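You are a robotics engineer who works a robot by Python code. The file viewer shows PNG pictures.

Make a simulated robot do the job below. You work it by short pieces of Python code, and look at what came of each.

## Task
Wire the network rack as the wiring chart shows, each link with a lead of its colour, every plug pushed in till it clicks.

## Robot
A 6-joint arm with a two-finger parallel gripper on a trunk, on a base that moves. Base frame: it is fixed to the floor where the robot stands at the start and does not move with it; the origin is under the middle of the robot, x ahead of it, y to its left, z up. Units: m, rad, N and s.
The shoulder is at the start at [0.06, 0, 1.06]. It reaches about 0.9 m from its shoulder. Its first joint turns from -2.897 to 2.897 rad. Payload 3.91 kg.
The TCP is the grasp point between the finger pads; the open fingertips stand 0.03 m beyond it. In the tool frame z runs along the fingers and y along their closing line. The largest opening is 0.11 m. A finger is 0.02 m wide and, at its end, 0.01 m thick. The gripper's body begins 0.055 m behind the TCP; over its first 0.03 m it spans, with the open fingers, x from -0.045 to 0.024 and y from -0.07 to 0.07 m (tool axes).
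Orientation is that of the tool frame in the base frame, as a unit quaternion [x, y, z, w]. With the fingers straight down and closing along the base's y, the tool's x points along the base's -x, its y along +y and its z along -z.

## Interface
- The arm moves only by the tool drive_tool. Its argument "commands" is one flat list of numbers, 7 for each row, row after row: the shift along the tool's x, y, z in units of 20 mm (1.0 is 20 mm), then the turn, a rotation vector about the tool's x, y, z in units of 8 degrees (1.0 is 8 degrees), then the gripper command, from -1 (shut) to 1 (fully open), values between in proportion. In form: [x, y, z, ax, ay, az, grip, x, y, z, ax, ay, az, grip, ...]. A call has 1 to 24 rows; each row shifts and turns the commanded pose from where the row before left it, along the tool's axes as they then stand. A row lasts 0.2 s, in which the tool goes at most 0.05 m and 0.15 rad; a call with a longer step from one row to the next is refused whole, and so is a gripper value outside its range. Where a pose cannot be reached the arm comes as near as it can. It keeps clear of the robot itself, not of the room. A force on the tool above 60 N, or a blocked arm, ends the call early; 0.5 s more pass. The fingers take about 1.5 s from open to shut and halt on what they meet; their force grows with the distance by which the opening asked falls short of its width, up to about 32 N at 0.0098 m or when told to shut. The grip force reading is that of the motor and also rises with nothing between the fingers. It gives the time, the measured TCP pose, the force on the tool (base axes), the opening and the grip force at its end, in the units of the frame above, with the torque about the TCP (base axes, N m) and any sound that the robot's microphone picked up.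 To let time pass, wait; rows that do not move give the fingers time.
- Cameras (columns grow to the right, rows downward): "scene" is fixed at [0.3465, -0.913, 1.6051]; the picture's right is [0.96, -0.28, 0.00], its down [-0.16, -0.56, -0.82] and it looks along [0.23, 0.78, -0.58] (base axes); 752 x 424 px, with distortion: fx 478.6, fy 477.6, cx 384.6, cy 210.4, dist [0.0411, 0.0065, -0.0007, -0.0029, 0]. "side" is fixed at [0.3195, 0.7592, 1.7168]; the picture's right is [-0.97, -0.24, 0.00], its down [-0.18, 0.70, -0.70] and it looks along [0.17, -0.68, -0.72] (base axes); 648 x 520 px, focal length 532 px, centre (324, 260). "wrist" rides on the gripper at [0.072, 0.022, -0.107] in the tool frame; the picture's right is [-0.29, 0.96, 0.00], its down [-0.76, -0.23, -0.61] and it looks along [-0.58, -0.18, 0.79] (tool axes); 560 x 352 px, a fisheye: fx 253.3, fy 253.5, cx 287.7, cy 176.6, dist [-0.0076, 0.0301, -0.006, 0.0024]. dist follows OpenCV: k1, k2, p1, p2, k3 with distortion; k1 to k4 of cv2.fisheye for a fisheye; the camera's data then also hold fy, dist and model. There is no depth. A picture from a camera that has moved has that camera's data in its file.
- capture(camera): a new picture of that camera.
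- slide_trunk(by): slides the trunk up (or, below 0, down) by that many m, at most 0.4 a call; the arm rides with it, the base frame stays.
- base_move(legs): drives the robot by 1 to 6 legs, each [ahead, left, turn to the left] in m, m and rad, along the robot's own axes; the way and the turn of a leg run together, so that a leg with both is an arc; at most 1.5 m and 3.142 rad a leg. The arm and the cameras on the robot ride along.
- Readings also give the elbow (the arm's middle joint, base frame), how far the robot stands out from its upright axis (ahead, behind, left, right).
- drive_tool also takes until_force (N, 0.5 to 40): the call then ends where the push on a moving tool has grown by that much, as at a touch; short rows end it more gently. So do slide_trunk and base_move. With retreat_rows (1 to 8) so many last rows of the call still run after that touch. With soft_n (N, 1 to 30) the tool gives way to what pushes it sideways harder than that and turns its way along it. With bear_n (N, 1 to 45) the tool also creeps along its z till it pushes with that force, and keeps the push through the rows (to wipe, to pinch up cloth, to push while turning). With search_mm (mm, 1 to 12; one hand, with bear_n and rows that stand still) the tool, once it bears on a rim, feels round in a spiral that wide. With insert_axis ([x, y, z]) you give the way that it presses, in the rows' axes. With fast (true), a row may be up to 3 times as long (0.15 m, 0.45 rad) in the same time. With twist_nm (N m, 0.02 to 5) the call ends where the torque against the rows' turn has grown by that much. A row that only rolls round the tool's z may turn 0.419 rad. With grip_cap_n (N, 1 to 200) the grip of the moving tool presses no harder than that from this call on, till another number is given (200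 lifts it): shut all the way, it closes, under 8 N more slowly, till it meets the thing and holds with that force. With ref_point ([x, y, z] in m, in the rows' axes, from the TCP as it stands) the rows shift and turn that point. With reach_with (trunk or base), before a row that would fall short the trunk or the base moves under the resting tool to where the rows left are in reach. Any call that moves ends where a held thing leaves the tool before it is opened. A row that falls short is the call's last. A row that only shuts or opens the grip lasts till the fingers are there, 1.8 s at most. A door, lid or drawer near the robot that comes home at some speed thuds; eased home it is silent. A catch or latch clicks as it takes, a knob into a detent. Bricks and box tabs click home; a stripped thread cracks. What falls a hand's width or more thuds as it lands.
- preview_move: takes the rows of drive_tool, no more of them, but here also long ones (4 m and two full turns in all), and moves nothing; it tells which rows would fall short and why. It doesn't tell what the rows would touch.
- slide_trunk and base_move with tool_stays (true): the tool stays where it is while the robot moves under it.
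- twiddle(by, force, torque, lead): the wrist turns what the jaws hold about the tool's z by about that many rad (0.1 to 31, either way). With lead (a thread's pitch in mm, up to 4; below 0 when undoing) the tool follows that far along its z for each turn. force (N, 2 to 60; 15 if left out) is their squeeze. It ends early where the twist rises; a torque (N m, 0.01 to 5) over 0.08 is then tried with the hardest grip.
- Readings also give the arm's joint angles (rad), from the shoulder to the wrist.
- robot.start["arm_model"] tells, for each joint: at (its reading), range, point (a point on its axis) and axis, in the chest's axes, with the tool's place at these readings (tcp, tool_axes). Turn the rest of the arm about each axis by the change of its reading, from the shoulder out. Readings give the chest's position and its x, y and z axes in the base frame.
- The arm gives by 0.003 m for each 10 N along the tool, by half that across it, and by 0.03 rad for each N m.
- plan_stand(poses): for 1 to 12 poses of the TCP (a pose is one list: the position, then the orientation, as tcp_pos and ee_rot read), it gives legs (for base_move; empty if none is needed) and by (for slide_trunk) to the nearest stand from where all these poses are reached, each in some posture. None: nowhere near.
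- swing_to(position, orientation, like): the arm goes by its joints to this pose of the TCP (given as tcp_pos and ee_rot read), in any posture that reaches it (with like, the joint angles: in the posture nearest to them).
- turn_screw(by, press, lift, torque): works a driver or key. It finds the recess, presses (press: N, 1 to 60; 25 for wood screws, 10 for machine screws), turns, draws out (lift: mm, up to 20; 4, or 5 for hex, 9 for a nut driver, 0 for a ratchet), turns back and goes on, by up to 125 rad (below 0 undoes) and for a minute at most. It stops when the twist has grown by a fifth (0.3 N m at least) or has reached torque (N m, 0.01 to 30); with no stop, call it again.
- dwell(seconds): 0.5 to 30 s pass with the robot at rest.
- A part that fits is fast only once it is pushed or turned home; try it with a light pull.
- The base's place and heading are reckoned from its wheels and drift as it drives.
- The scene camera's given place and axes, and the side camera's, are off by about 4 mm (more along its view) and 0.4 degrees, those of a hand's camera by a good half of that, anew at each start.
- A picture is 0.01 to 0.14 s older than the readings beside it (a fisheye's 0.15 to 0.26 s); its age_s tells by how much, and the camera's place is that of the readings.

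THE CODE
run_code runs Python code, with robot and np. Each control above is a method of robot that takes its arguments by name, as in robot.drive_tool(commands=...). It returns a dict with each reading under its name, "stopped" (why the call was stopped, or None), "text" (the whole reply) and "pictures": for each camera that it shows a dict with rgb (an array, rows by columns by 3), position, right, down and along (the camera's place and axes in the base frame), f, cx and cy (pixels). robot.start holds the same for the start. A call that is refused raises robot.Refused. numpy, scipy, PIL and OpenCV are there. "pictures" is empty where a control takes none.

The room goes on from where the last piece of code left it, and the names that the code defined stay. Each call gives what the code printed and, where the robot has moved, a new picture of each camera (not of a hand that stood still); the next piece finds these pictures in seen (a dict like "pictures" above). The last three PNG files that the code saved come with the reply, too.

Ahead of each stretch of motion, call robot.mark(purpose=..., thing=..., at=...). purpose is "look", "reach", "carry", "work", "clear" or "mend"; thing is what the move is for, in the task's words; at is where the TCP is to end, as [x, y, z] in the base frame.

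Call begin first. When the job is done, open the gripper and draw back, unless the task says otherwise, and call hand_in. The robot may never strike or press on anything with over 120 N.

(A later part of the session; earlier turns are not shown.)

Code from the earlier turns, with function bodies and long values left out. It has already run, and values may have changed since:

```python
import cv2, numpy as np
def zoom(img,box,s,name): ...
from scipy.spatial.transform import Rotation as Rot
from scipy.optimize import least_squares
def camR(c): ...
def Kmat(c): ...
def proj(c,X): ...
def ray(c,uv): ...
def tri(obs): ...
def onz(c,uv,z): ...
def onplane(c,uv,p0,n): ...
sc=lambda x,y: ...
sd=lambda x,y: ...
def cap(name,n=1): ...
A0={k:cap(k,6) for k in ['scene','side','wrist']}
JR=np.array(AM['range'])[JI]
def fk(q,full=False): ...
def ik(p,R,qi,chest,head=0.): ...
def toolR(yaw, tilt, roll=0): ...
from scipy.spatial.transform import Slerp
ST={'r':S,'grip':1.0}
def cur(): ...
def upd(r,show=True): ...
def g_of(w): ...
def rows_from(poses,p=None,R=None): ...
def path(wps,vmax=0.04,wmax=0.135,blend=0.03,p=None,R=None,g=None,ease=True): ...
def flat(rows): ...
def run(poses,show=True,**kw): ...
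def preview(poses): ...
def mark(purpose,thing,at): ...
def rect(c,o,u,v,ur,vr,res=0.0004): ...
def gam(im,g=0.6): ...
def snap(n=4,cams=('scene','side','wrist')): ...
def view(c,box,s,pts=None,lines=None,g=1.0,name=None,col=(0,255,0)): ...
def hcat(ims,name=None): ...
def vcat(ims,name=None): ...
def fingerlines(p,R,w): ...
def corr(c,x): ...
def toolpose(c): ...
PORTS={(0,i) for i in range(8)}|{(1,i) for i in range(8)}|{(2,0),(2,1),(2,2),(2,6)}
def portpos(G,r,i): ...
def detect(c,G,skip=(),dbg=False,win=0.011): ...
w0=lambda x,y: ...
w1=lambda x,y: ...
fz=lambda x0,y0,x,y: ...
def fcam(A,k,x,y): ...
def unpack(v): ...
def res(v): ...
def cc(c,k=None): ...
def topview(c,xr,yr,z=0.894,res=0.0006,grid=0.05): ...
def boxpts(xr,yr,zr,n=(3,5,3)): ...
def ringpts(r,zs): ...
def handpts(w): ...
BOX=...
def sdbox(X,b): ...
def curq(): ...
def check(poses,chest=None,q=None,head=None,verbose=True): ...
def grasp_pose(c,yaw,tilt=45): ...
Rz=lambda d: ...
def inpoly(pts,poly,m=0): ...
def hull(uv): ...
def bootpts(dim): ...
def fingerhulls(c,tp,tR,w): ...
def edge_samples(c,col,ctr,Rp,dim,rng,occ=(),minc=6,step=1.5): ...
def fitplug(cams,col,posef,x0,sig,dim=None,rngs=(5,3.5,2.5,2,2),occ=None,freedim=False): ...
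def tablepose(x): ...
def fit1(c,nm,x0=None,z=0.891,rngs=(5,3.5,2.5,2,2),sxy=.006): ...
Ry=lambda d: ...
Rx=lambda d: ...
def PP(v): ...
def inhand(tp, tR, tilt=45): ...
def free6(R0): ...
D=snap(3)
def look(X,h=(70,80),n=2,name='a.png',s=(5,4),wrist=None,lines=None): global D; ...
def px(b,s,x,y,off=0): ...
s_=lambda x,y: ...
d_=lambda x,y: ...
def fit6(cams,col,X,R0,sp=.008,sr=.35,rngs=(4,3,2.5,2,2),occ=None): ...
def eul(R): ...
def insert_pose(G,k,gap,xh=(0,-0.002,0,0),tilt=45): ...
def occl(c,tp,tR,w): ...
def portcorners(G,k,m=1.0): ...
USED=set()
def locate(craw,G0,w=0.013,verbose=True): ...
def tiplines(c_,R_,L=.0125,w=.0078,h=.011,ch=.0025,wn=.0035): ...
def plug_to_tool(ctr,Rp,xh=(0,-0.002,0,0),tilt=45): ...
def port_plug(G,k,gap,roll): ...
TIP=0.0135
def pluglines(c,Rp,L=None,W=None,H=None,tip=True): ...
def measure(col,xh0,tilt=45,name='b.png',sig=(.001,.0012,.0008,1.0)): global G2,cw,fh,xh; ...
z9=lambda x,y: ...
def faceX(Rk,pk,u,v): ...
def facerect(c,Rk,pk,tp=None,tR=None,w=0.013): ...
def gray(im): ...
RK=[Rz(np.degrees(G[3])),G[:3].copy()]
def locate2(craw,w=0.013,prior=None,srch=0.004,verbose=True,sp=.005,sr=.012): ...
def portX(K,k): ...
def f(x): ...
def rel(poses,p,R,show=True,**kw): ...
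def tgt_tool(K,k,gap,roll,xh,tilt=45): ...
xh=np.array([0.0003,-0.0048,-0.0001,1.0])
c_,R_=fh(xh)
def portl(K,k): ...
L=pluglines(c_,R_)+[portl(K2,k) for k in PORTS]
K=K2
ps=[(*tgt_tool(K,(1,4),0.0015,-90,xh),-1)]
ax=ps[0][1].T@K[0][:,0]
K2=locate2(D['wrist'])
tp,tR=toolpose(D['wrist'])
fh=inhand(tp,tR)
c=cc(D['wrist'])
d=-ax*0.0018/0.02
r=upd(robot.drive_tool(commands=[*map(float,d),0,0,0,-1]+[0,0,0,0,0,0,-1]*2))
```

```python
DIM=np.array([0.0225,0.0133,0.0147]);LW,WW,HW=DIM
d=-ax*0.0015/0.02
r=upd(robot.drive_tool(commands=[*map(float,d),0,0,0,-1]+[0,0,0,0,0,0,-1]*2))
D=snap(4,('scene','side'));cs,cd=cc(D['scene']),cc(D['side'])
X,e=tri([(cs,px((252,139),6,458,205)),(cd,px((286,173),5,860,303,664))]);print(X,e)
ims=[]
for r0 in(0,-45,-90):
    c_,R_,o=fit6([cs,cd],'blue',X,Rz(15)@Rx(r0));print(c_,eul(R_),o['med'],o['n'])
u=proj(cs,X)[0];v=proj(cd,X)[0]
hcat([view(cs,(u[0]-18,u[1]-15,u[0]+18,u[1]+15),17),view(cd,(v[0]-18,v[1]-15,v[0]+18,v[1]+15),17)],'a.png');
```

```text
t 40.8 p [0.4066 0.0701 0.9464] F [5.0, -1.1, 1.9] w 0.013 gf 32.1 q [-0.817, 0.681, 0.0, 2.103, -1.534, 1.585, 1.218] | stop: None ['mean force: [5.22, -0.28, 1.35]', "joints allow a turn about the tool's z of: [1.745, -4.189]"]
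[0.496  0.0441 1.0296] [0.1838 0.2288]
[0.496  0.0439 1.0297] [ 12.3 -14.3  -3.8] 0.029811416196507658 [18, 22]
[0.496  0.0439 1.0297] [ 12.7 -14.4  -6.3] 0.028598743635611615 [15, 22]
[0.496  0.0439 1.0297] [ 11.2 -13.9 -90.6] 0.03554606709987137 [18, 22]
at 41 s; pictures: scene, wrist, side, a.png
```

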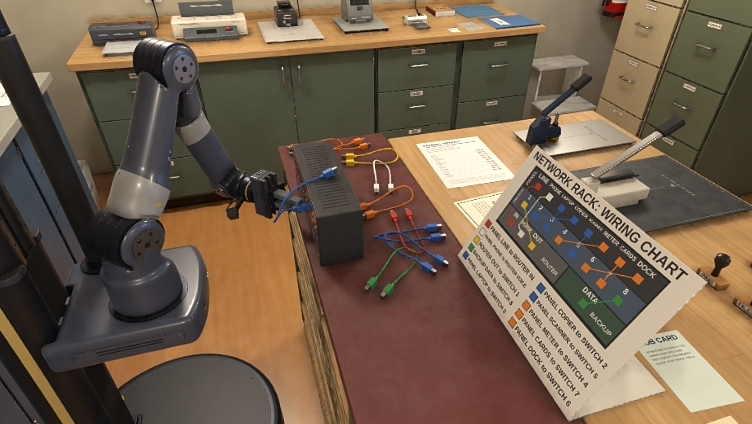

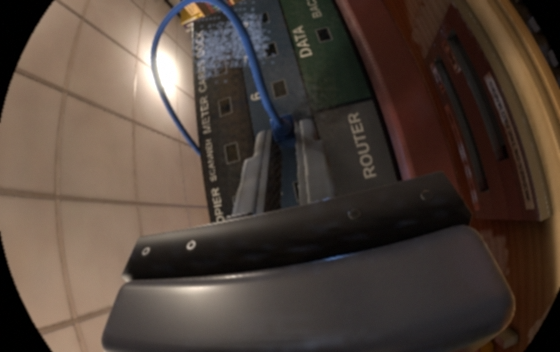

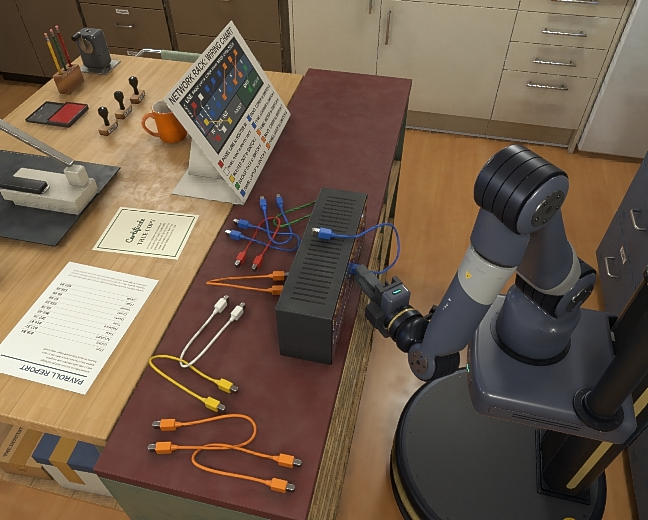

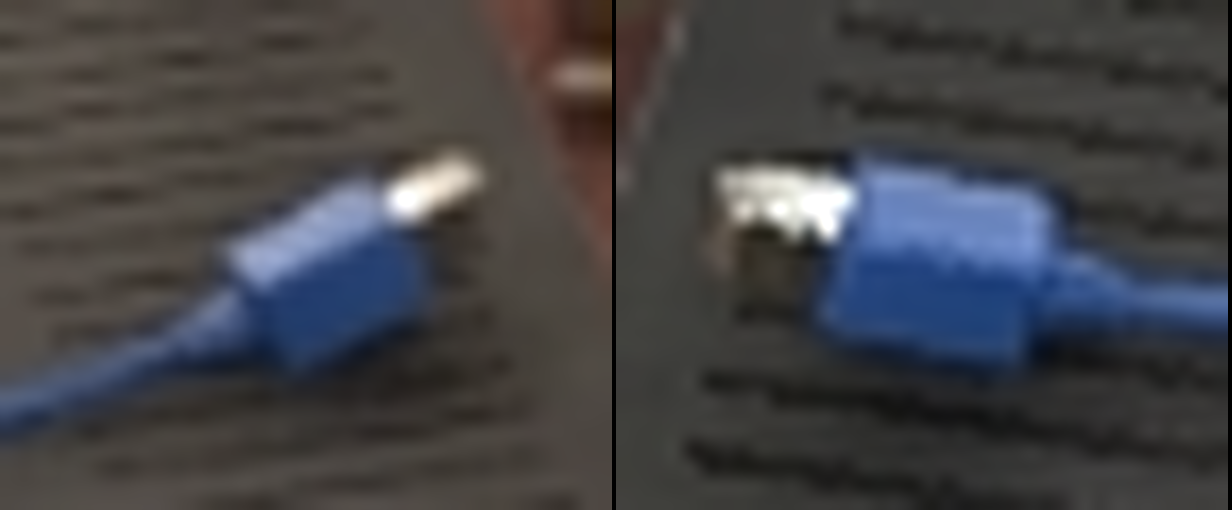

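```python
USED.add((1,4))
def hold(ps,n=2): return ps+[ps[-1]]*n
GOFF=np.array([0.0,0,0.0015])
def grasp_tool(c_,Rp,delta=45,off=None):
    R=Rp@toolR(0,90-delta);return c_+Rp@(GOFF if off is None else off)-0.03*R[:,2],R
Rp=Rz(12)@Ry(-14);pg,Rg=grasp_tool(np.array([0.496,0.044,1.029]),Rp)
p,R=cur();gO=g_of(0.026);g0=g_of(0.032)
mark('clear','blue plug in SWITCH 5',p-R[:,2]*.05)
r=run([(p,R,gO)])
Rm=Rz(0)@Rx(-55)@toolR(0,50)
ps=path([(p-R[:,2]*.045,R,gO),((0.385,0.125,1.05),Rm,g0),((0.44,0.065,1.105),Rz(8)@Rx(-10)@toolR(0,56),g0),(pg+[-.008,0,.04],Rg,g0)],vmax=.03,blend=.02)
check(ps)
mark('reach','blue lead, second plug',pg)
r=run(hold(ps))
D=snap(4);cs,cd,cw=cc(D['scene']),cc(D['side']),cc(D['wrist'])
c_,R_,o=fit6([cw,cs,cd],'blue',[0.496,0.044,1.029],Rp);print(c_,eul(R_),o['med'],o['n'])
c2_,R2_,o=fit6([cw],'blue',c_,R_);print(c2_,eul(R2_),o['med'],o['n'])
def show3(c_,R_,name='a.png',cams=None,g=.7,L=None):
    ims=[]
    for c in (cams or (cw,cs,cd)):
        u=proj(c,c_)[0];h,s=(32,7) if c.get('model')=='fisheye' else (16,14)
        ims.append(view(c,(u[0]-h,u[1]-h,u[0]+h,u[1]+h),s,g=g,lines=L or pluglines(c_,R_)))
    hcat(ims,name)
show3(c2_,R2_)
```

```text
t 41.8 p [0.4064 0.0707 0.9464] F [-0.1, 0.6, 0.3] w 0.0258 gf 0.1 q [-0.819, 0.679, 0.0, 2.105, -1.532, 1.583, 1.216] | stop: None ['mean force: [0.04, -0.17, -0.63]', "joints allow a turn about the tool's z of: [1.745, -4.189]"]
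{'n': 15, 'err': np.float64(0.0), 'elbx': np.float64(-0.04), 'step': array([0.18, 0.12, 0.03, 0.72, 0.16, 0.7 ]), 'marg': array([1.89, 1.26, 0.55, 1.38, 0.39, 1.79]), 'q': array([-0.  , -0.14,  2.03,  0.66,  0.29, -0.74]), 'minq5': np.float64(0.18), 'clr': {('rack', 'fing'): (0.017, 0)}}
t 46.3 p [0.4617 0.0377 1.0837] F [-0.1, 0.3, -0.1] w 0.0319 gf 0.1 q [-0.003, -0.136, 0.0, 2.032, 0.656, 0.286, -0.74] | stop: None ['mean force: [0.01, -0.02, -0.31]', "joints allow a turn about the tool's z of: [3.665, -2.269]"]
[0.4959 0.0448 1.0286] [11.3 -9.6 -0.6] 0.28136639130200275 [59, 18, 22]
[0.497  0.0449 1.0281] [ 11.5 -10.9  -0.2] 0.26700900177627407 [59]
at 46 s; pictures: scene, wrist, side, a.png
```

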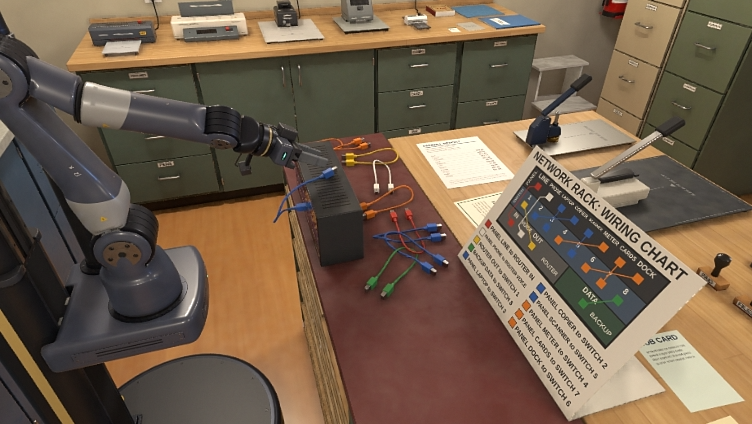

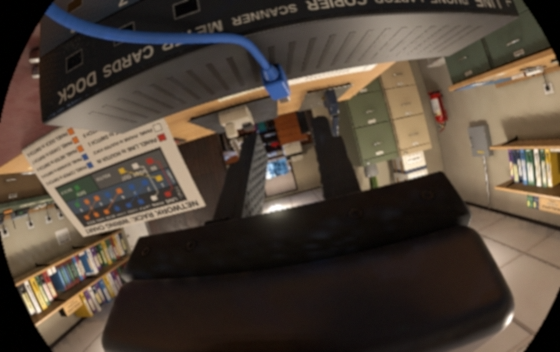

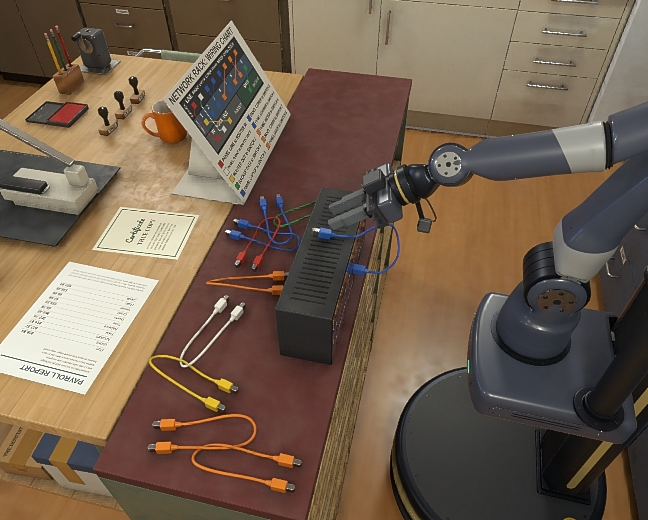

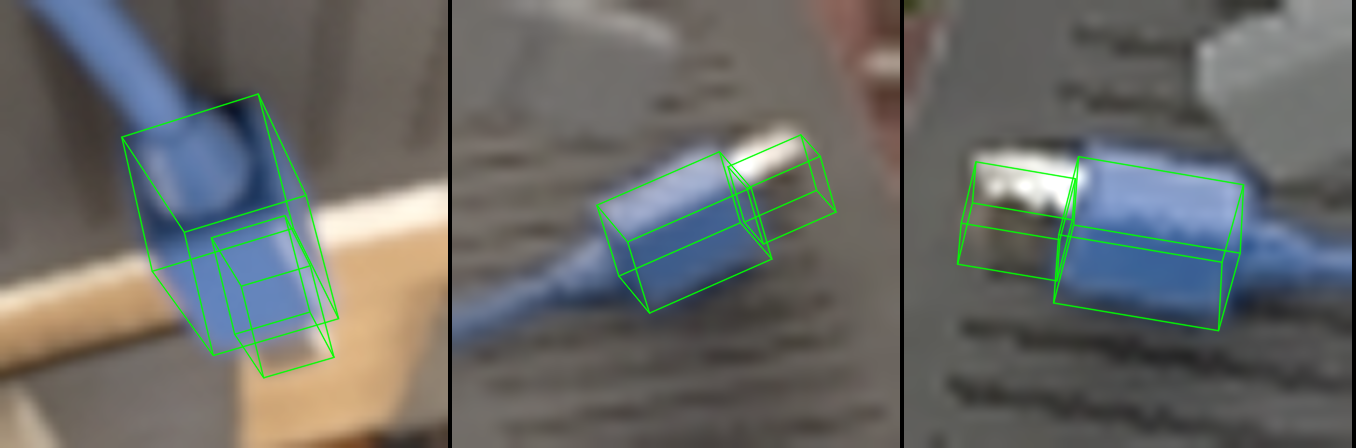

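```python
tp,tR=toolpose(D['wrist'])
Rp=Rz(11.4)@Ry(-12);cp=np.array([0.4962,0.0448,1.0285])
pg,Rg=grasp_tool(cp,Rp,off=np.array([0,0,0.]))
ps=path([(pg+[0,0,.018],Rg,g0),(pg,Rg,g0)],vmax=.015,blend=.008,p=tp,R=tR);check(ps)
mark('reach','blue lead, second plug',pg)
r=rel(hold(ps),tp,tR)
D=snap(3);cs,cd,cw=cc(D['scene']),cc(D['side']),cc(D['wrist']);tp,tR=toolpose(D['wrist'])
c2_,R2_,o=fit6([cw],'blue',cp,Rp,sp=.003,sr=.05);print(c2_,eul(R2_),o['med'],o['n'])
def inframe(c_,R_,tp,tR,tilt=45):
    Rp0=tR@toolR(0,tilt).T;return Rp0.T@(c_-tp-.03*tR[:,2]),eul(Rp0.T@R_)
print(inframe(c2_,R2_,tp,tR))
show3(c2_,R2_)
```

```text
{'n': 4, 'err': np.float64(0.0), 'elbx': np.float64(-0.01), 'step': array([0.01, 0.04, 0.02, 0.12, 0.04, 0.12]), 'marg': array([2.83, 1.36, 0.58, 1.99, 1.74, 2.04]), 'q': array([-0.03, -0.04,  2.07,  0.87,  0.19, -0.96]), 'minq5': np.float64(0.09), 'clr': {('rack', 'fing'): (0.003, 3)}}
t 47.5 p [0.4709 0.0384 1.044 ] F [-0.6, -0.2, 0.3] w 0.0319 gf 0.0 q [-0.024, -0.044, 0.0, 2.075, 0.873, 0.187, -0.958] | stop: None ['mean force: [0.01, -0.09, 0.08]', "joints allow a turn about the tool's z of: [4.014, -2.094]"]
[0.5059 0.0445 1.0273] [ 12.  -12.1   0.6] 0.24108786463938228 [49]
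(array([ 0.0108, -0.0015, -0.0021]), array([ 0.8, -0.1,  0.8]))
at 48 s; pictures: scene, wrist, side, a.png
```

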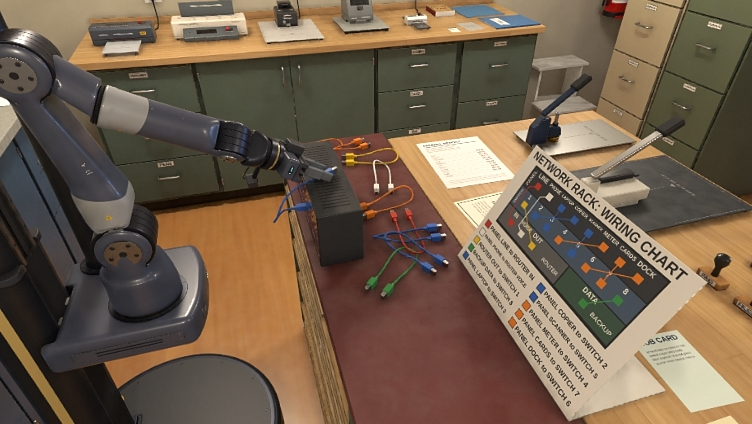

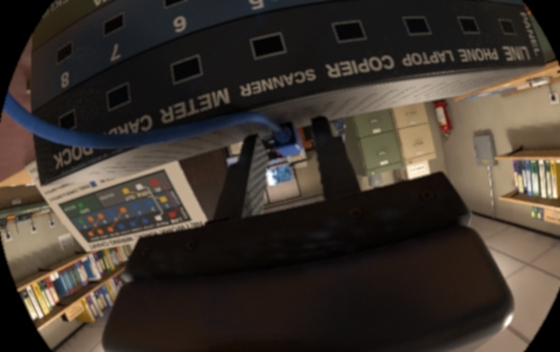

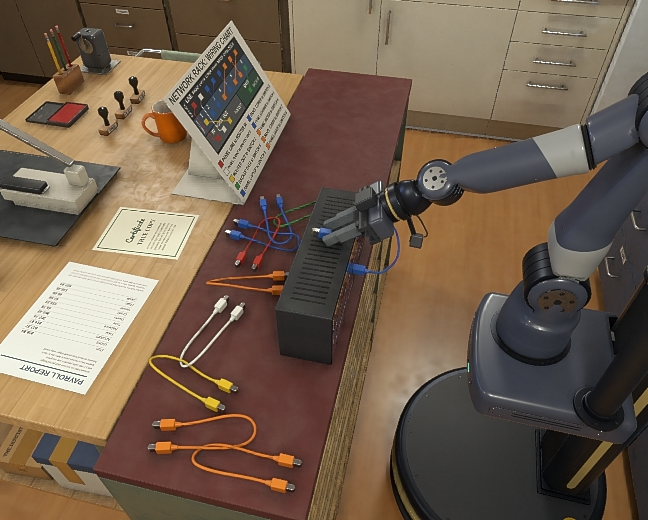

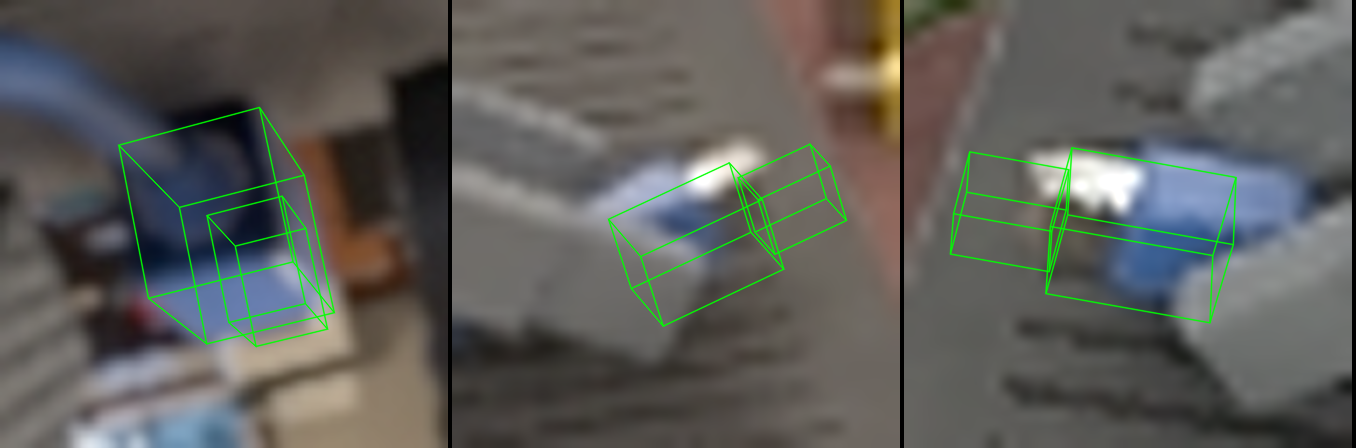

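```python
def grip(g):
    r=upd(robot.drive_tool(commands=[0,0,0,0,0,0,float(g)]));ST['grip']=g;return r
grip(-1)
xh=np.array([0,0.001,0,0])
def PT(c_,Rp,g=-1,tilt=45): return (*plug_to_tool(np.array(c_),Rp,xh,tilt),g)
fin=(*tgt_tool(RK,(0,4),0.006,-90,xh),-1)
wps=[PT((0.485,0.045,1.055),Rz(7)@Ry(3)),PT((0.43,0.044,1.06),Rx(-20)@Ry(5)),PT((0.402,0.043,1.035),Rx(-50)),PT((0.402,0.042,1.005),Rx(-75)),fin]
ps=path(wps,vmax=.025,wmax=.11,blend=.012);check(ps)
mark('carry','blue lead to PANEL SCANNER',fin[0])
r=run(hold(ps))
def measure(col,k,xh0,tilt=45,name='a.png',sig=(.0003,.002,.0006,1.0),n=5,fit=True):
    global D,K,cw,xh,fh,tp,tR
    D=snap(n,('wrist',));tp,tR=toolpose(D['wrist']);cw=cc(D['wrist'])
    K=locate2(D['wrist'])
    occ=[h for s_,h in fingerhulls(cw,tp,tR,0.013)];fh=inhand(tp,tR,tilt)
    if fit:
        xh,o=fitplug([cw],col,fh,xh0,sig,rngs=(3,2.5,2,2),occ=[occ]);print('xh',xh,o['n'],o['med'])
    else: xh=np.array(xh0,float)
    c_,R_=fh(xh);print('tip-port',K[0].T@(c_+R_[:,0]*(TIP+DIM[0]/2)-portX(K,k)),eul(K[0].T@R_))
    L=pluglines(c_,R_,tip=False)+[portl(K,k_) for k_ in PORTS];u=proj(cw,c_)[0];b=(u[0]-35,u[1]-35,u[0]+40,u[1]+35)
    hcat([view(cw,b,7,g=.55),view(cw,b,7,g=.55,lines=L)],name)
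measure('blue',(0,4),xh)
```

```text
t 48.3 p [0.4707 0.0379 1.0438] F [0.0, 0.3, -0.4] w 0.0126 gf 31.8 q [-0.023, -0.044, 0.0, 2.075, 0.878, 0.187, -0.963] | stop: None ['mean force: [-0.09, 0.05, 0.07]', "joints allow a turn about the tool's z of: [4.014, -2.094]"]
{'n': 19, 'err': np.float64(0.0), 'elbx': np.float64(-0.011), 'step': array([0.1 , 0.08, 0.09, 0.41, 0.17, 0.43]), 'marg': array([2.01, 1.34, 0.49, 1.33, 0.42, 1.9 ]), 'q': array([-0.84,  0.51,  2.16, -1.53,  1.59,  1.1 ]), 'minq5': np.float64(0.15), 'clr': {('rack', 'fing'): (0.008, 0)}}
t 52.6 p [0.3916 0.0639 0.9918] F [-0.7, -0.3, 0.1] w 0.0126 gf 31.9 q [-0.843, 0.503, 0.0, 2.161, -1.531, 1.592, 1.098] | stop: None ['mean force: [-0.06, -0.34, 0.35]', "joints allow a turn about the tool's z of: [1.92, -4.014]"]
patches 11 shift [-0.0021 -0.001   0.001 ] rot [0.002  0.0042 0.0038] med px 0.09
xh [-0.      0.0005 -0.0007 -3.6159] [13] 0.0769727803212038
tip-port [-0.0039  0.0038  0.0004] [  3.4  -0.3 -89.9]
at 53 s; pictures: scene, wrist, side, a.png
```

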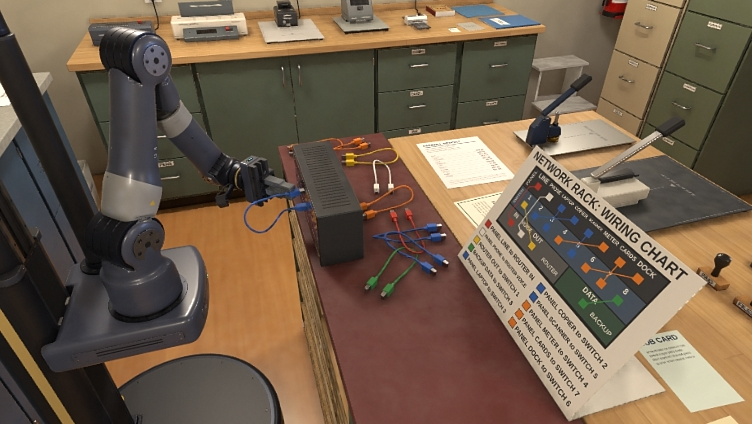

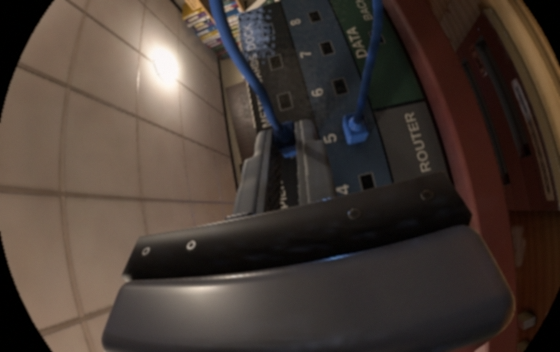

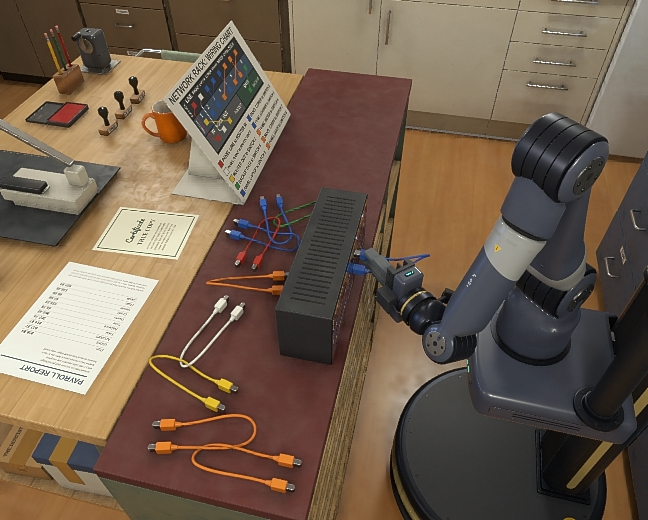

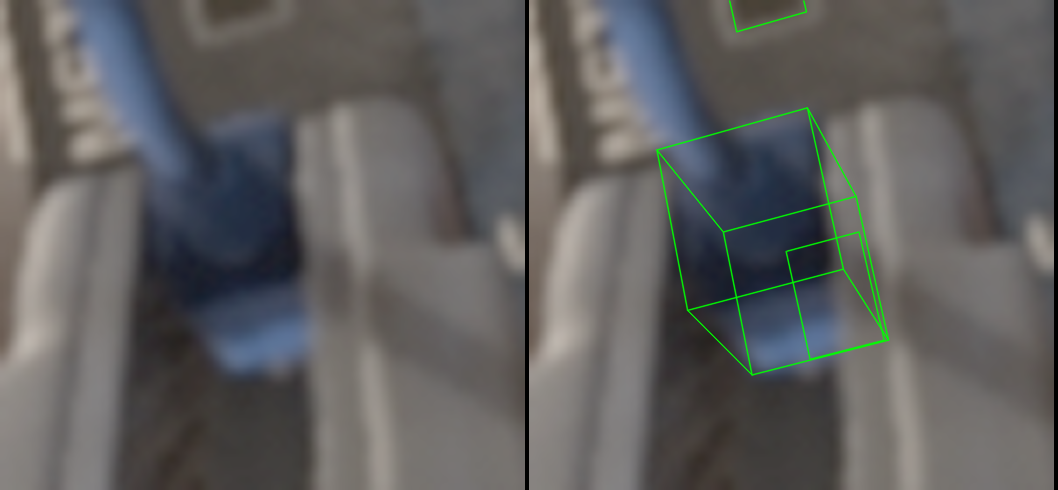

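```python
Rp=K[0]@Rx(-90);c0=portX(K,(1,4))-K[0][:,0]*DIM[0]/2
f=lambda x:(c0+K[0]@x[:3],Rp)
x,o=fitplug([cw],'blue',f,[0,0,0],[.0005,.002,.002],rngs=(3,2,2));print(x,o['n'],o['med'])
x2,o=fitplug([cw],'blue',f,[0,0,0],[.0005,.002,.002],rngs=(3,2,2),freedim=True);print(x2,o['dim'],o['n'],o['med'])
u=proj(cw,c0)[0];b=(u[0]-30,u[1]-30,u[0]+30,u[1]+30)
hcat([view(cw,b,8,g=.6),view(cw,b,8,g=.6,lines=pluglines(c0,Rp,tip=False))],'a.png');
```

```text
[0.0003 0.0007 0.0005] [51] 0.08917122451813174
[0.     0.0009 0.0006] [0.0216 0.0132 0.0146] [49] 0.039976478692223816
at 53 s; pictures: a.png
```

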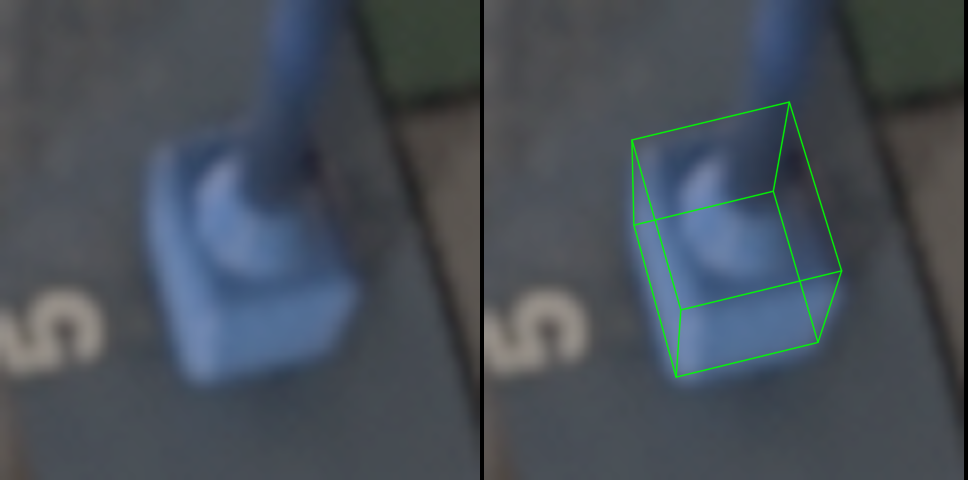

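```python
BIAS=np.array([0,0.0005,0.0003])
def tgt_tool(K,k,gap,roll,xh,tilt=45):
    Rp=K[0]@Rx(roll);b=BIAS*[1,-np.sign(roll),1]
    return plug_to_tool(portX(K,k)+K[0]@b-Rp[:,0]*(gap+TIP+DIM[0]/2),Rp,xh,tilt)
def heard(r): return [l for l in r['text'].split('\n') if l.startswith('heard')]
def push(k,roll,what,tilt=45,F=12):
    global ax
    g_now=-(K[0].T@(fh(xh)[0]+fh(xh)[1][:,0]*(TIP+DIM[0]/2)-portX(K,k)))[0]
    gs=[min(g_now,0.004),0.002,-0.002,-0.006,-0.010,-0.014,-0.018]
    ps=[(*tgt_tool(K,k,g_,roll,xh,tilt),-1) for g_ in gs]
    ax=ps[0][1].T@K[0][:,0];end=tgt_tool(K,k,-TIP,roll,xh,tilt)[0]
    mark('work',what,end)
    r=rel(ps,tp,tR,until_force=F);print('short of home',(end-cur()[0])@K[0][:,0]);return r
def search(mm=3,F=15):
    r=upd(robot.drive_tool(commands=[0,0,0,0,0,0,-1]*4,bear_n=F,search_mm=mm,insert_axis=[float(v) for v in ax]));return r
xh=np.array([0,0.0005,-0.0004,-1.0])
r=push((0,4),-90,'blue plug into PANEL SCANNER')
```

```text
t 54.6 p [0.4046 0.0634 0.9894] F [-4.3, 1.4, -0.5] w 0.0126 gf 32.5 q [-0.805, 0.525, 0.0, 2.115, -1.541, 1.587, 1.061] | stop: stopped in row 7: the force on the tool changed by as much as was asked; the commanded pose now lies on the row's line, as far along as the tool got ["joints allow a turn about the tool's z of: [1.92, -4.014]", 'heard: snap', "stopped in row 7: the force on the tool changed by as much as was asked; the commanded pose now lies on the row's line, as far along as the tool got"]
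short of home 0.003619881245394556
at 55 s; pictures: scene, wrist, side
```

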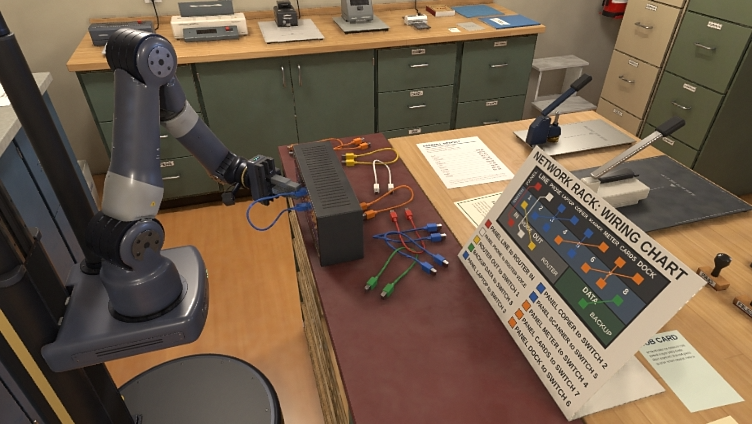

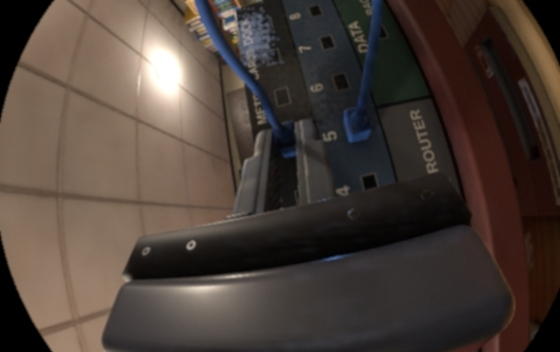

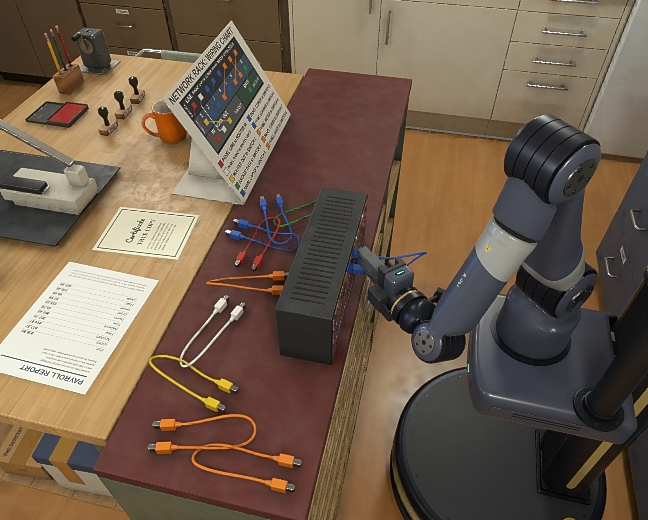

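```python
def meanF(r):
    l=[l for l in r['text'].split('\n') if l.startswith('mean force')]
    return np.array(eval(l[0].split(':')[1])) if l else np.array(r['contact_force'])
def pull(what,want=4.5):
    F0=meanF(ST['r'])@K[0][:,0];dist=float(np.clip((want-F0)*0.0003,0.001,0.005))
    mark('work',what+', light pull',cur()[0]-K[0][:,0]*dist)
    r=upd(robot.drive_tool(commands=[*map(float,-ax*dist/0.02),0,0,0,-1]+[0,0,0,0,0,0,-1]*3),False)
    print('pull',round(dist,4),'F',meanF(r),'p',r['tcp_pos'],heard(r),r['stopped']);return meanF(r)@K[0][:,0]
pull('blue plug in PANEL SCANNER')
USED.add((0,4))
look([0.43,0.04,0.97],h=(25,22),s=(13,10),n=3)
```

```text
pull 0.0026 F [ 2.18 -0.86  0.4 ] p [0.4043, 0.0631, 0.9894] [] None
boxes (276, 177, 326, 221) (326, 232, 389, 287) second starts at 654
at 56 s; pictures: scene, wrist, side, a.png
```

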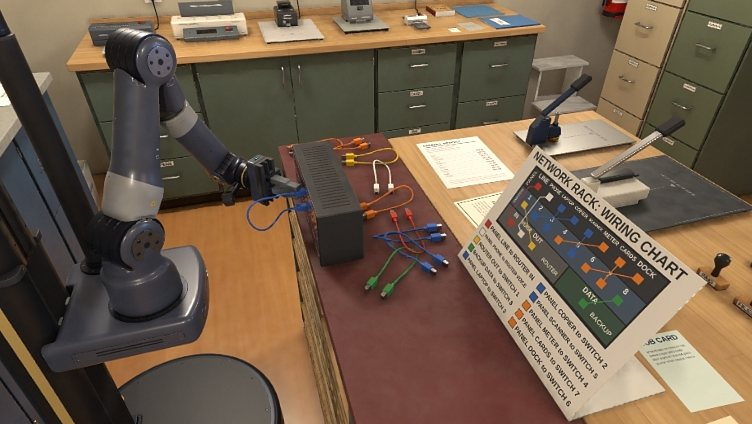

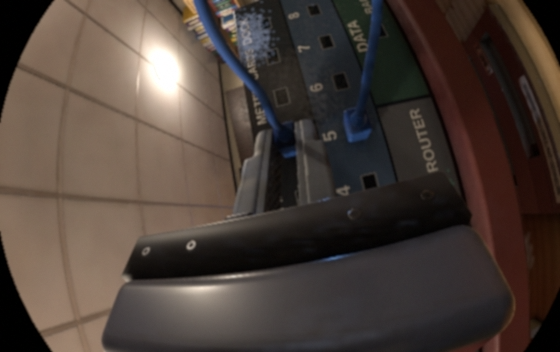

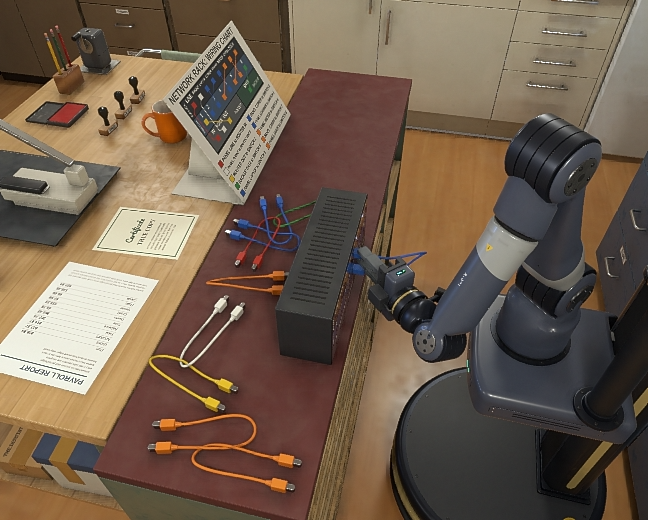

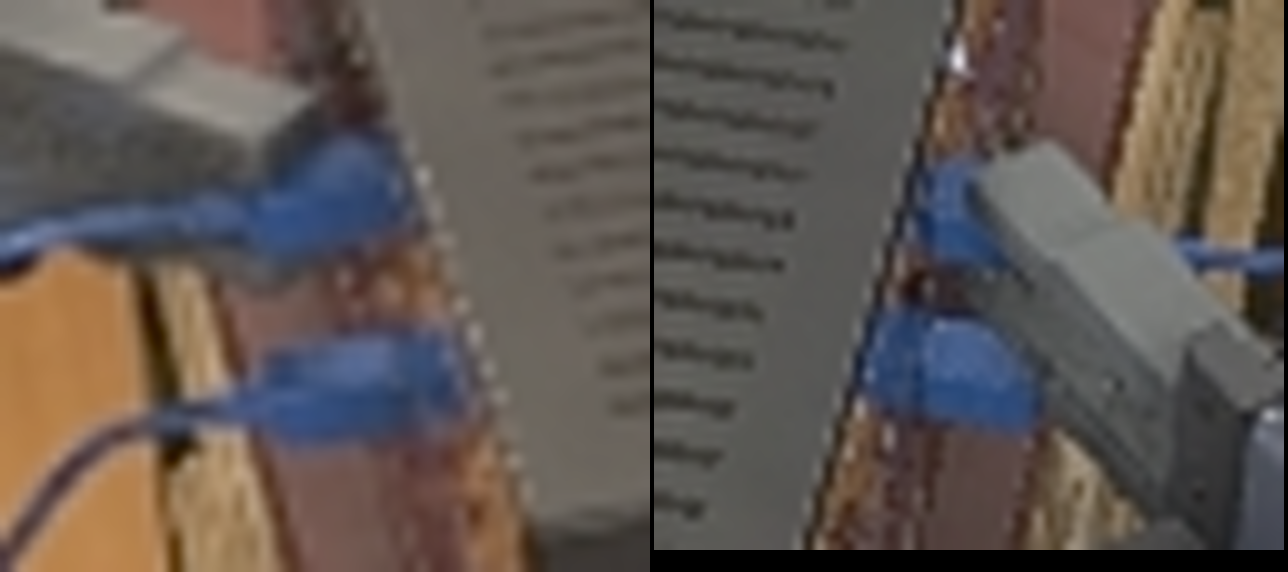

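```python
ZT=0.888
PL={'blueA1':((0.7236,-0.0477),-6.8),'blueA2':((0.7189,-0.0867),-6.8),'blueB1':((0.697,-0.1618),-64),'blueB2':((0.6617,-0.179),-64),
'o1':((0.66,0.448),16),'o2':((0.671,0.41),16),'o3':((0.597,0.048),-166),'o4':((0.587,0.087),-166),'o5':((0.4679,0.4212),180),'o6':((0.4676,0.4606),180),
'red1':((0.6493,0.0175),86),'red2':((0.688,0.0147),86),'wh1':((0.644,0.162),-104.5),'wh2':((0.682,0.152),-104.5),
'y1':((0.6163,0.358),169.5),'y2':((0.6095,0.319),169.5),'g1':((0.5354,-0.1936),-138),'g2':((0.5619,-0.2232),-138)}
def ik_all(p,R,chest,head=0.):
    """closed-form-ish: elbow up, wrist pitch positive"""
    Rc=Rot.from_euler('z',head).as_matrix();w=Rc.T@(p-R[:,2]*.205-chest)-[.06,0,0];best=None
    q1=-np.arctan2(w[1],w[0])
    def f(x): return fk(np.r_[x,0,1,0],True)[2][4]-(w+[.06,0,0])
    s=least_squares(f,[q1,.4,1.5],bounds=(JR[:3,0],JR[:3,1]));a=s.x
    R3=fk(np.r_[a,0,0.097,0])[1];M=R3.T@Rc.T@R
    out=[]
    for q4 in(-2,-.7,.7,2):
        for q6 in(-2,0,2):
            g=lambda x:Rot.from_matrix(fk(np.r_[a,x])[1].T@Rc.T@R).as_rotvec()
            s2=least_squares(g,[q4,1.2,q6],bounds=([-3.2,.1,-3.3],[3.2,2.6,3.3]),xtol=1e-4,ftol=1e-4)
            if s2.cost<1e-5: return np.r_[a,s2.x],np.linalg.norm(s.fun)
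    return np.r_[a,s2.x],9
def rate(name,p,R,chest):
    q,e=ik_all(p,R,np.array(chest));el=fk(q,True)[2][2]
    bad=('R' if e>1e-3 or q[2]<.15 else '')+('E' if el[0]<-.065 and abs(el[1])<.1 else '')+('S' if q[4]<.35 else '')+('P' if q[4]>1.97 else '')+('J' if abs(q[5])>2.9 or abs(q[3])>2.8 else '')+('F' if q[2]>2.55 else '')
    return '%s%s(%.2f,%.2f,e%.2f)'%(name,' !'+bad if bad else '',q[2],q[4],el[0])
xh0=np.zeros(4)
def portpose(k,roll,delta=45,gap=0.008): return tgt_tool(RK,k,gap,roll,xh0,90-delta)
def pickpose(nm,delta=45,up=0.0): 
    p,R=grasp_tool(np.r_[PL[nm][0],ZT+up],Rz(PL[nm][1]),delta);return p,R
def toppose(y,delta=45,pitch=-10): return grasp_tool(np.array([.495,y,1.028]),Ry(pitch),delta)
for ch in [(0,0,.97),(-.05,0,.87),(-.04,0,.9),(-.08,0,.85),(0,.12,.88)]:
    print(ch,rate('g2',*pickpose('g2'),ch),rate('g2up',*pickpose('g2',up=.04),ch),rate('g2/55',*pickpose('g2',55,.04),ch),rate('SW8',*portpose((1,7),90),ch),rate('top',*toppose(-.04),ch),rate('DATA',*portpose((2,6),0),ch),rate('CARDS',*portpose((0,6),0),ch))
```

```text
(0, 0, 0.97) g2(0.67,1.85,e0.37) g2up(0.62,1.92,e0.36) g2/55(0.71,1.80,e0.34) SW8(2.07,1.62,e0.19) top !S(2.05,0.23,e0.01) DATA !S(2.36,0.15,e0.04) CARDS(2.20,0.40,e-0.05)
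(-0.05, 0, 0.87) g2 !RP(0.03,2.22,e0.40) g2up !RP(0.03,2.25,e0.39) g2/55 !RP(0.03,2.21,e0.38) SW8(1.94,1.58,e0.15) top(1.70,0.51,e0.02) DATA(2.06,0.39,e0.00) CARDS(1.86,0.69,e-0.03)
(-0.04, 0, 0.9) g2 !P(0.17,2.13,e0.39) g2up !RP(0.03,2.23,e0.39) g2/55 !P(0.17,2.12,e0.38) SW8(1.98,1.59,e0.16) top(1.80,0.42,e0.02) DATA !S(2.15,0.29,e0.01) CARDS(1.96,0.60,e-0.03)
(-0.08, 0, 0.85) g2 !RP(0.03,2.23,e0.39) g2up !RP(0.03,2.27,e0.39) g2/55 !RP(0.03,2.22,e0.38) SW8(1.86,1.54,e0.16) top(1.57,0.56,e0.05) DATA(1.95,0.44,e0.02) CARDS(1.74,0.73,e-0.01)
(0, 0.12, 0.88) g2 !P(0.21,2.01,e0.37) g2up !RP(0.03,2.12,e0.37) g2/55 !RP(0.09,2.07,e0.36) SW8(1.72,1.80,e0.14) top(1.74,0.70,e0.03) DATA(2.07,0.66,e0.02) CARDS(1.88,0.88,e-0.01)
at 56 s; pictures: none, as the robot has not moved
```

```python
def slerp(Ra,Rb,t): return Slerp([0,1],Rot.from_matrix([Ra,Rb]))(t).as_matrix()
def prepick(nm,delta=45,up=0.04):
    p,R=pickpose(nm,delta);a=Rz(PL[nm][1])[:,0];return p+[0,0,up]-a*.008,R
p,R=cur();pp,Rg=prepick('g2')
print(Rot.from_matrix(R.T@Rg).magnitude())
ps=path([(p-R[:,2]*.04,R,gO),((0.385,0.10,1.10),slerp(R,Rg,.15),g0),((0.50,-0.02,1.14),slerp(R,Rg,.55),g0),((0.58,-0.18,1.08),slerp(R,Rg,.92),g0),(pp,Rg,g0)],g=gO,blend=.04)
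o=check(ps);print(o['Q'][::3].round(2))
check([(*pickpose('g2'),g0)],q=o['Q'][-1]);
```

```text
2.6277427655835504
{'n': 24, 'err': np.float64(0.0232), 'elbx': np.float64(0.136), 'step': array([0.07, 0.06, 0.09, 0.07, 0.09, 0.08]), 'marg': array([1.94, 0.97, 0.53, 1.38, 0.  , 0.84]), 'q': array([ 0.17,  1.09,  0.59, -0.64,  1.93,  2.16]), 'minq5': np.float64(1.52), 'clr': {('rack', 'body'): (0.013, 10), ('rack', 'fing'): (0.022, 0), ('chart', 'body'): (0.012, 23), ('chart', 'arm'): (0.012, 23)}}
[[-0.81  0.52  2.12 -1.55  1.58  1.07]
 [-0.92  0.45  1.99 -1.39  1.79  1.02]
 [-0.77  0.45  1.75 -1.39  1.96  1.06]
 [-0.56  0.53  1.53 -1.36  2.01  1.23]
 [-0.38  0.6   1.28 -1.3   2.01  1.37]
 [-0.2   0.71  1.05 -1.16  2.01  1.57]
 [-0.02  0.83  0.8  -0.98  2.01  1.76]
 [ 0.11  0.97  0.6  -0.78  2.01  1.96]
 [ 0.17  1.09  0.59 -0.64  1.93  2.16]]
{'n': 1, 'err': np.float64(0.0), 'elbx': np.float64(0.368), 'step': array([0.01, 0.02, 0.08, 0.02, 0.09, 0.06]), 'marg': array([2.68, 0.95, 0.64, 2.24, 0.16, 0.79]), 'q': array([ 0.18,  1.11,  0.67, -0.62,  1.85,  2.21]), 'minq5': np.float64(1.75), 'clr': {('table', 'body'): (0.027, 0), ('table', 'fing'): (0.0, 0), ('chart', 'body'): (0.013, 0), ('chart', 'arm'): (0.015, 0)}}
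at 56 s; pictures: none, as the robot has not moved
```

```python
cs,cd=cc(A0['scene']),cc(A0['side'])
CH=[tri([(cs,np.array(a,float)),(cd,np.array(b,float))])[0] for a,b in (((458,256),(243,205)),((571,420),(291,113)),((536,145),(163,103)),((706,281),(233,21)))]
print(np.array(CH))
e1=CH[1]-CH[0];e2=CH[2]-CH[0];CHL=np.linalg.norm(e1),np.linalg.norm(e2);e1/=CHL[0];e2-=e1*(e2@e1);e2/=np.linalg.norm(e2);CHR=np.array([e1,e2,np.cross(e1,e2)])
_sd=sdbox
def sdbox(X,b):
    if isinstance(b,str): return _sd((X-CH[0])@CHR.T,((0,0,-.01),(CHL[0],CHL[1],.01)))
    return _sd(X,b)
BOX['chart']='chart'
def chest_now(): return np.array(ST['r']['chest position']),ST['r']['robot x, y, heading'][2]
def fkw(q,chest,head):
    Rc=Rot.from_euler('z',head).as_matrix();p,R=fk(q);return Rc@p+chest,Rc@R
def via_orient(pos,qa,qb,t,chest,head):
    q=qa+(qb-qa)*t
    s=least_squares(lambda a:fkw(np.r_[a,q[3:]],chest,head)[0]-pos,np.clip(q[:3],JR[:3,0]+.01,JR[:3,1]-.01),bounds=(JR[:3,0],JR[:3,1]))
    return fkw(np.r_[s.x,q[3:]],chest,head)[1]
def transit(start,vias,end,qa=None,qb=None,chest=None,head=None,n=10,dq=None):
    """start,end: (p,R,g); vias: positions. Orientation follows the wrist joints."""
    if chest is None: chest,head=chest_now()
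    if qa is None: qa=ik(start[0],start[1],curq(),chest,head)[0]
    if qb is None: qb=ik_all(end[0],end[1],chest,head)[0]
    Pn=np.array([start[0],*vias,end[0]],float);s=np.r_[0,np.cumsum(np.linalg.norm(np.diff(Pn,axis=0),axis=1))];s/=s[-1]
    ts=np.unique(np.r_[np.linspace(0,1,n+1)[1:-1],s[1:-1]]);out=[]
    for t in ts:
        pos=np.array([np.interp(t,s,Pn[:,k]) for k in range(3)]);tt=np.interp(t,[0,.08,.88,1],[0,.05,.97,1])
        qa2=qa if dq is None else qa+np.array(dq)*np.sin(np.pi*t)/max(1-tt,.05)*(1-tt>.05)
        out.append((pos,via_orient(pos,qa2,qb,tt,chest,head),start[2]+(end[2]-start[2])*min(1,2*t)))
    return [start]+out+[end]
st=(p-R[:,2]*.04,R,gO)
wps=transit(st,[(0.385,0.09,1.11),(0.50,-0.03,1.14),(0.58,-0.19,1.07)],(pp,Rg,g0))
ps=path(wps,g=gO,blend=.035,vmax=.045,wmax=.145)
o=check(ps);print(o['Q'][::3].round(2))
```

```text
[[ 0.7486 -0.158   0.8815]
 [ 0.7535 -0.5795  0.8878]
 [ 0.8965 -0.1519  1.1385]
 [ 0.8987 -0.5733  1.1433]]
{'n': 24, 'err': np.float64(0.0), 'elbx': np.float64(0.091), 'step': array([0.08, 0.08, 0.11, 0.07, 0.04, 0.07]), 'marg': array([1.93, 0.97, 0.53, 1.39, 0.07, 0.84]), 'q': array([ 0.17,  1.09,  0.59, -0.64,  1.93,  2.16]), 'minq5': np.float64(1.52), 'clr': {('rack', 'fing'): (0.024, 0)}}
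[[-0.81  0.52  2.12 -1.55  1.58  1.07]
 [-0.93  0.41  2.06 -1.39  1.66  1.13]
 [-0.9   0.24  1.91 -1.31  1.69  1.24]
 [-0.72  0.26  1.72 -1.22  1.73  1.37]
 [-0.5   0.36  1.47 -1.11  1.76  1.51]
 [-0.28  0.49  1.2  -1.    1.8   1.67]
 [-0.06  0.68  0.94 -0.86  1.85  1.85]
 [ 0.12  0.89  0.65 -0.72  1.9   2.05]
 [ 0.17  1.09  0.59 -0.64  1.93  2.16]]
at 56 s; pictures: none, as the robot has not moved
```

```python
mark('clear','blue plug in PANEL SCANNER',st[0])
grip(gO)
mark('reach','green lead, first plug',pickpose('g2')[0])
r=run(ps);upd(robot.dwell(seconds=0.5),False)
def pairfit(cw,nm,other,col,z0=ZT):
    """both plugs of a lead lie parallel, 0.04 apart; other: +1 if the other plug is on the left"""
    v=np.array([*PL[nm][0],z0,PL[nm][1]]);v0=v.copy()
    def PP(v): R_=Rz(v[3]);return [(v[:3],R_),(v[:3]+R_[:,1]*.04*other,R_)]
    for rng in (9,6,4,3,2,2):
        E=[edge_samples(cw,col,*p_,DIM,rng) for p_ in PP(v)];E=[[np.array(z) for z in zip(*e)] if e else None for e in E]
        def f(v): return np.concatenate([((proj(cw,e[0]*DIM@p_[1].T+p_[0])-e[1])*e[2]).sum(1)/.5 for e,p_ in zip(E,PP(v)) if e]+[(v-v0)/[.005,.005,.0015 if rng<4 else .0003,2]])
        s=least_squares(f,v,loss='cauchy',f_scale=max(1,rng/2),x_scale=[.001,.001,.001,1]);v=s.x
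    print('pair',v,'shift',v-v0,[len(e[0]) if e else 0 for e in E],round(np.median(abs(s.fun))*.5,2))
    u=proj(cw,(PP(v)[0][0]+PP(v)[1][0])/2)[0]
    view(cw,(u[0]-70,u[1]-40,u[0]+70,u[1]+45),6,g=.7,lines=sum([pluglines(*p_,tip=False) for p_ in PP(v)],[]),name='a.png')
    return v
D=snap(4,('wrist',));cw=cc(D['wrist']);tp,tR=toolpose(D['wrist'])
v=pairfit(cw,'g2',-1,'green')
```

```text
t 56.9 p [0.4025 0.0635 0.9903] F [-0.6, 0.0, -0.1] w 0.0258 gf 0.0 q [-0.81, 0.52, 0.0, 2.128, -1.545, 1.583, 1.075] | stop: None ['mean force: [0.45, 0.08, 0.19]', "joints allow a turn about the tool's z of: [1.92, -4.014]"]
t 62.7 p [ 0.583  -0.2051  0.9523] F [0.0, 1.0, -0.6] w 0.0322 gf 0.0 q [0.171, 1.086, 0.0, 0.597, -0.635, 1.932, 2.15] | stop: None ["joints allow a turn about the tool's z of: [0.698, -5.061]"]
pair [   0.5616   -0.2286    0.8862 -136.7465] shift [-0.0003 -0.0054 -0.0018  1.2535] [57, 54] 0.04
at 63 s; pictures: scene, wrist, side, a.png
```

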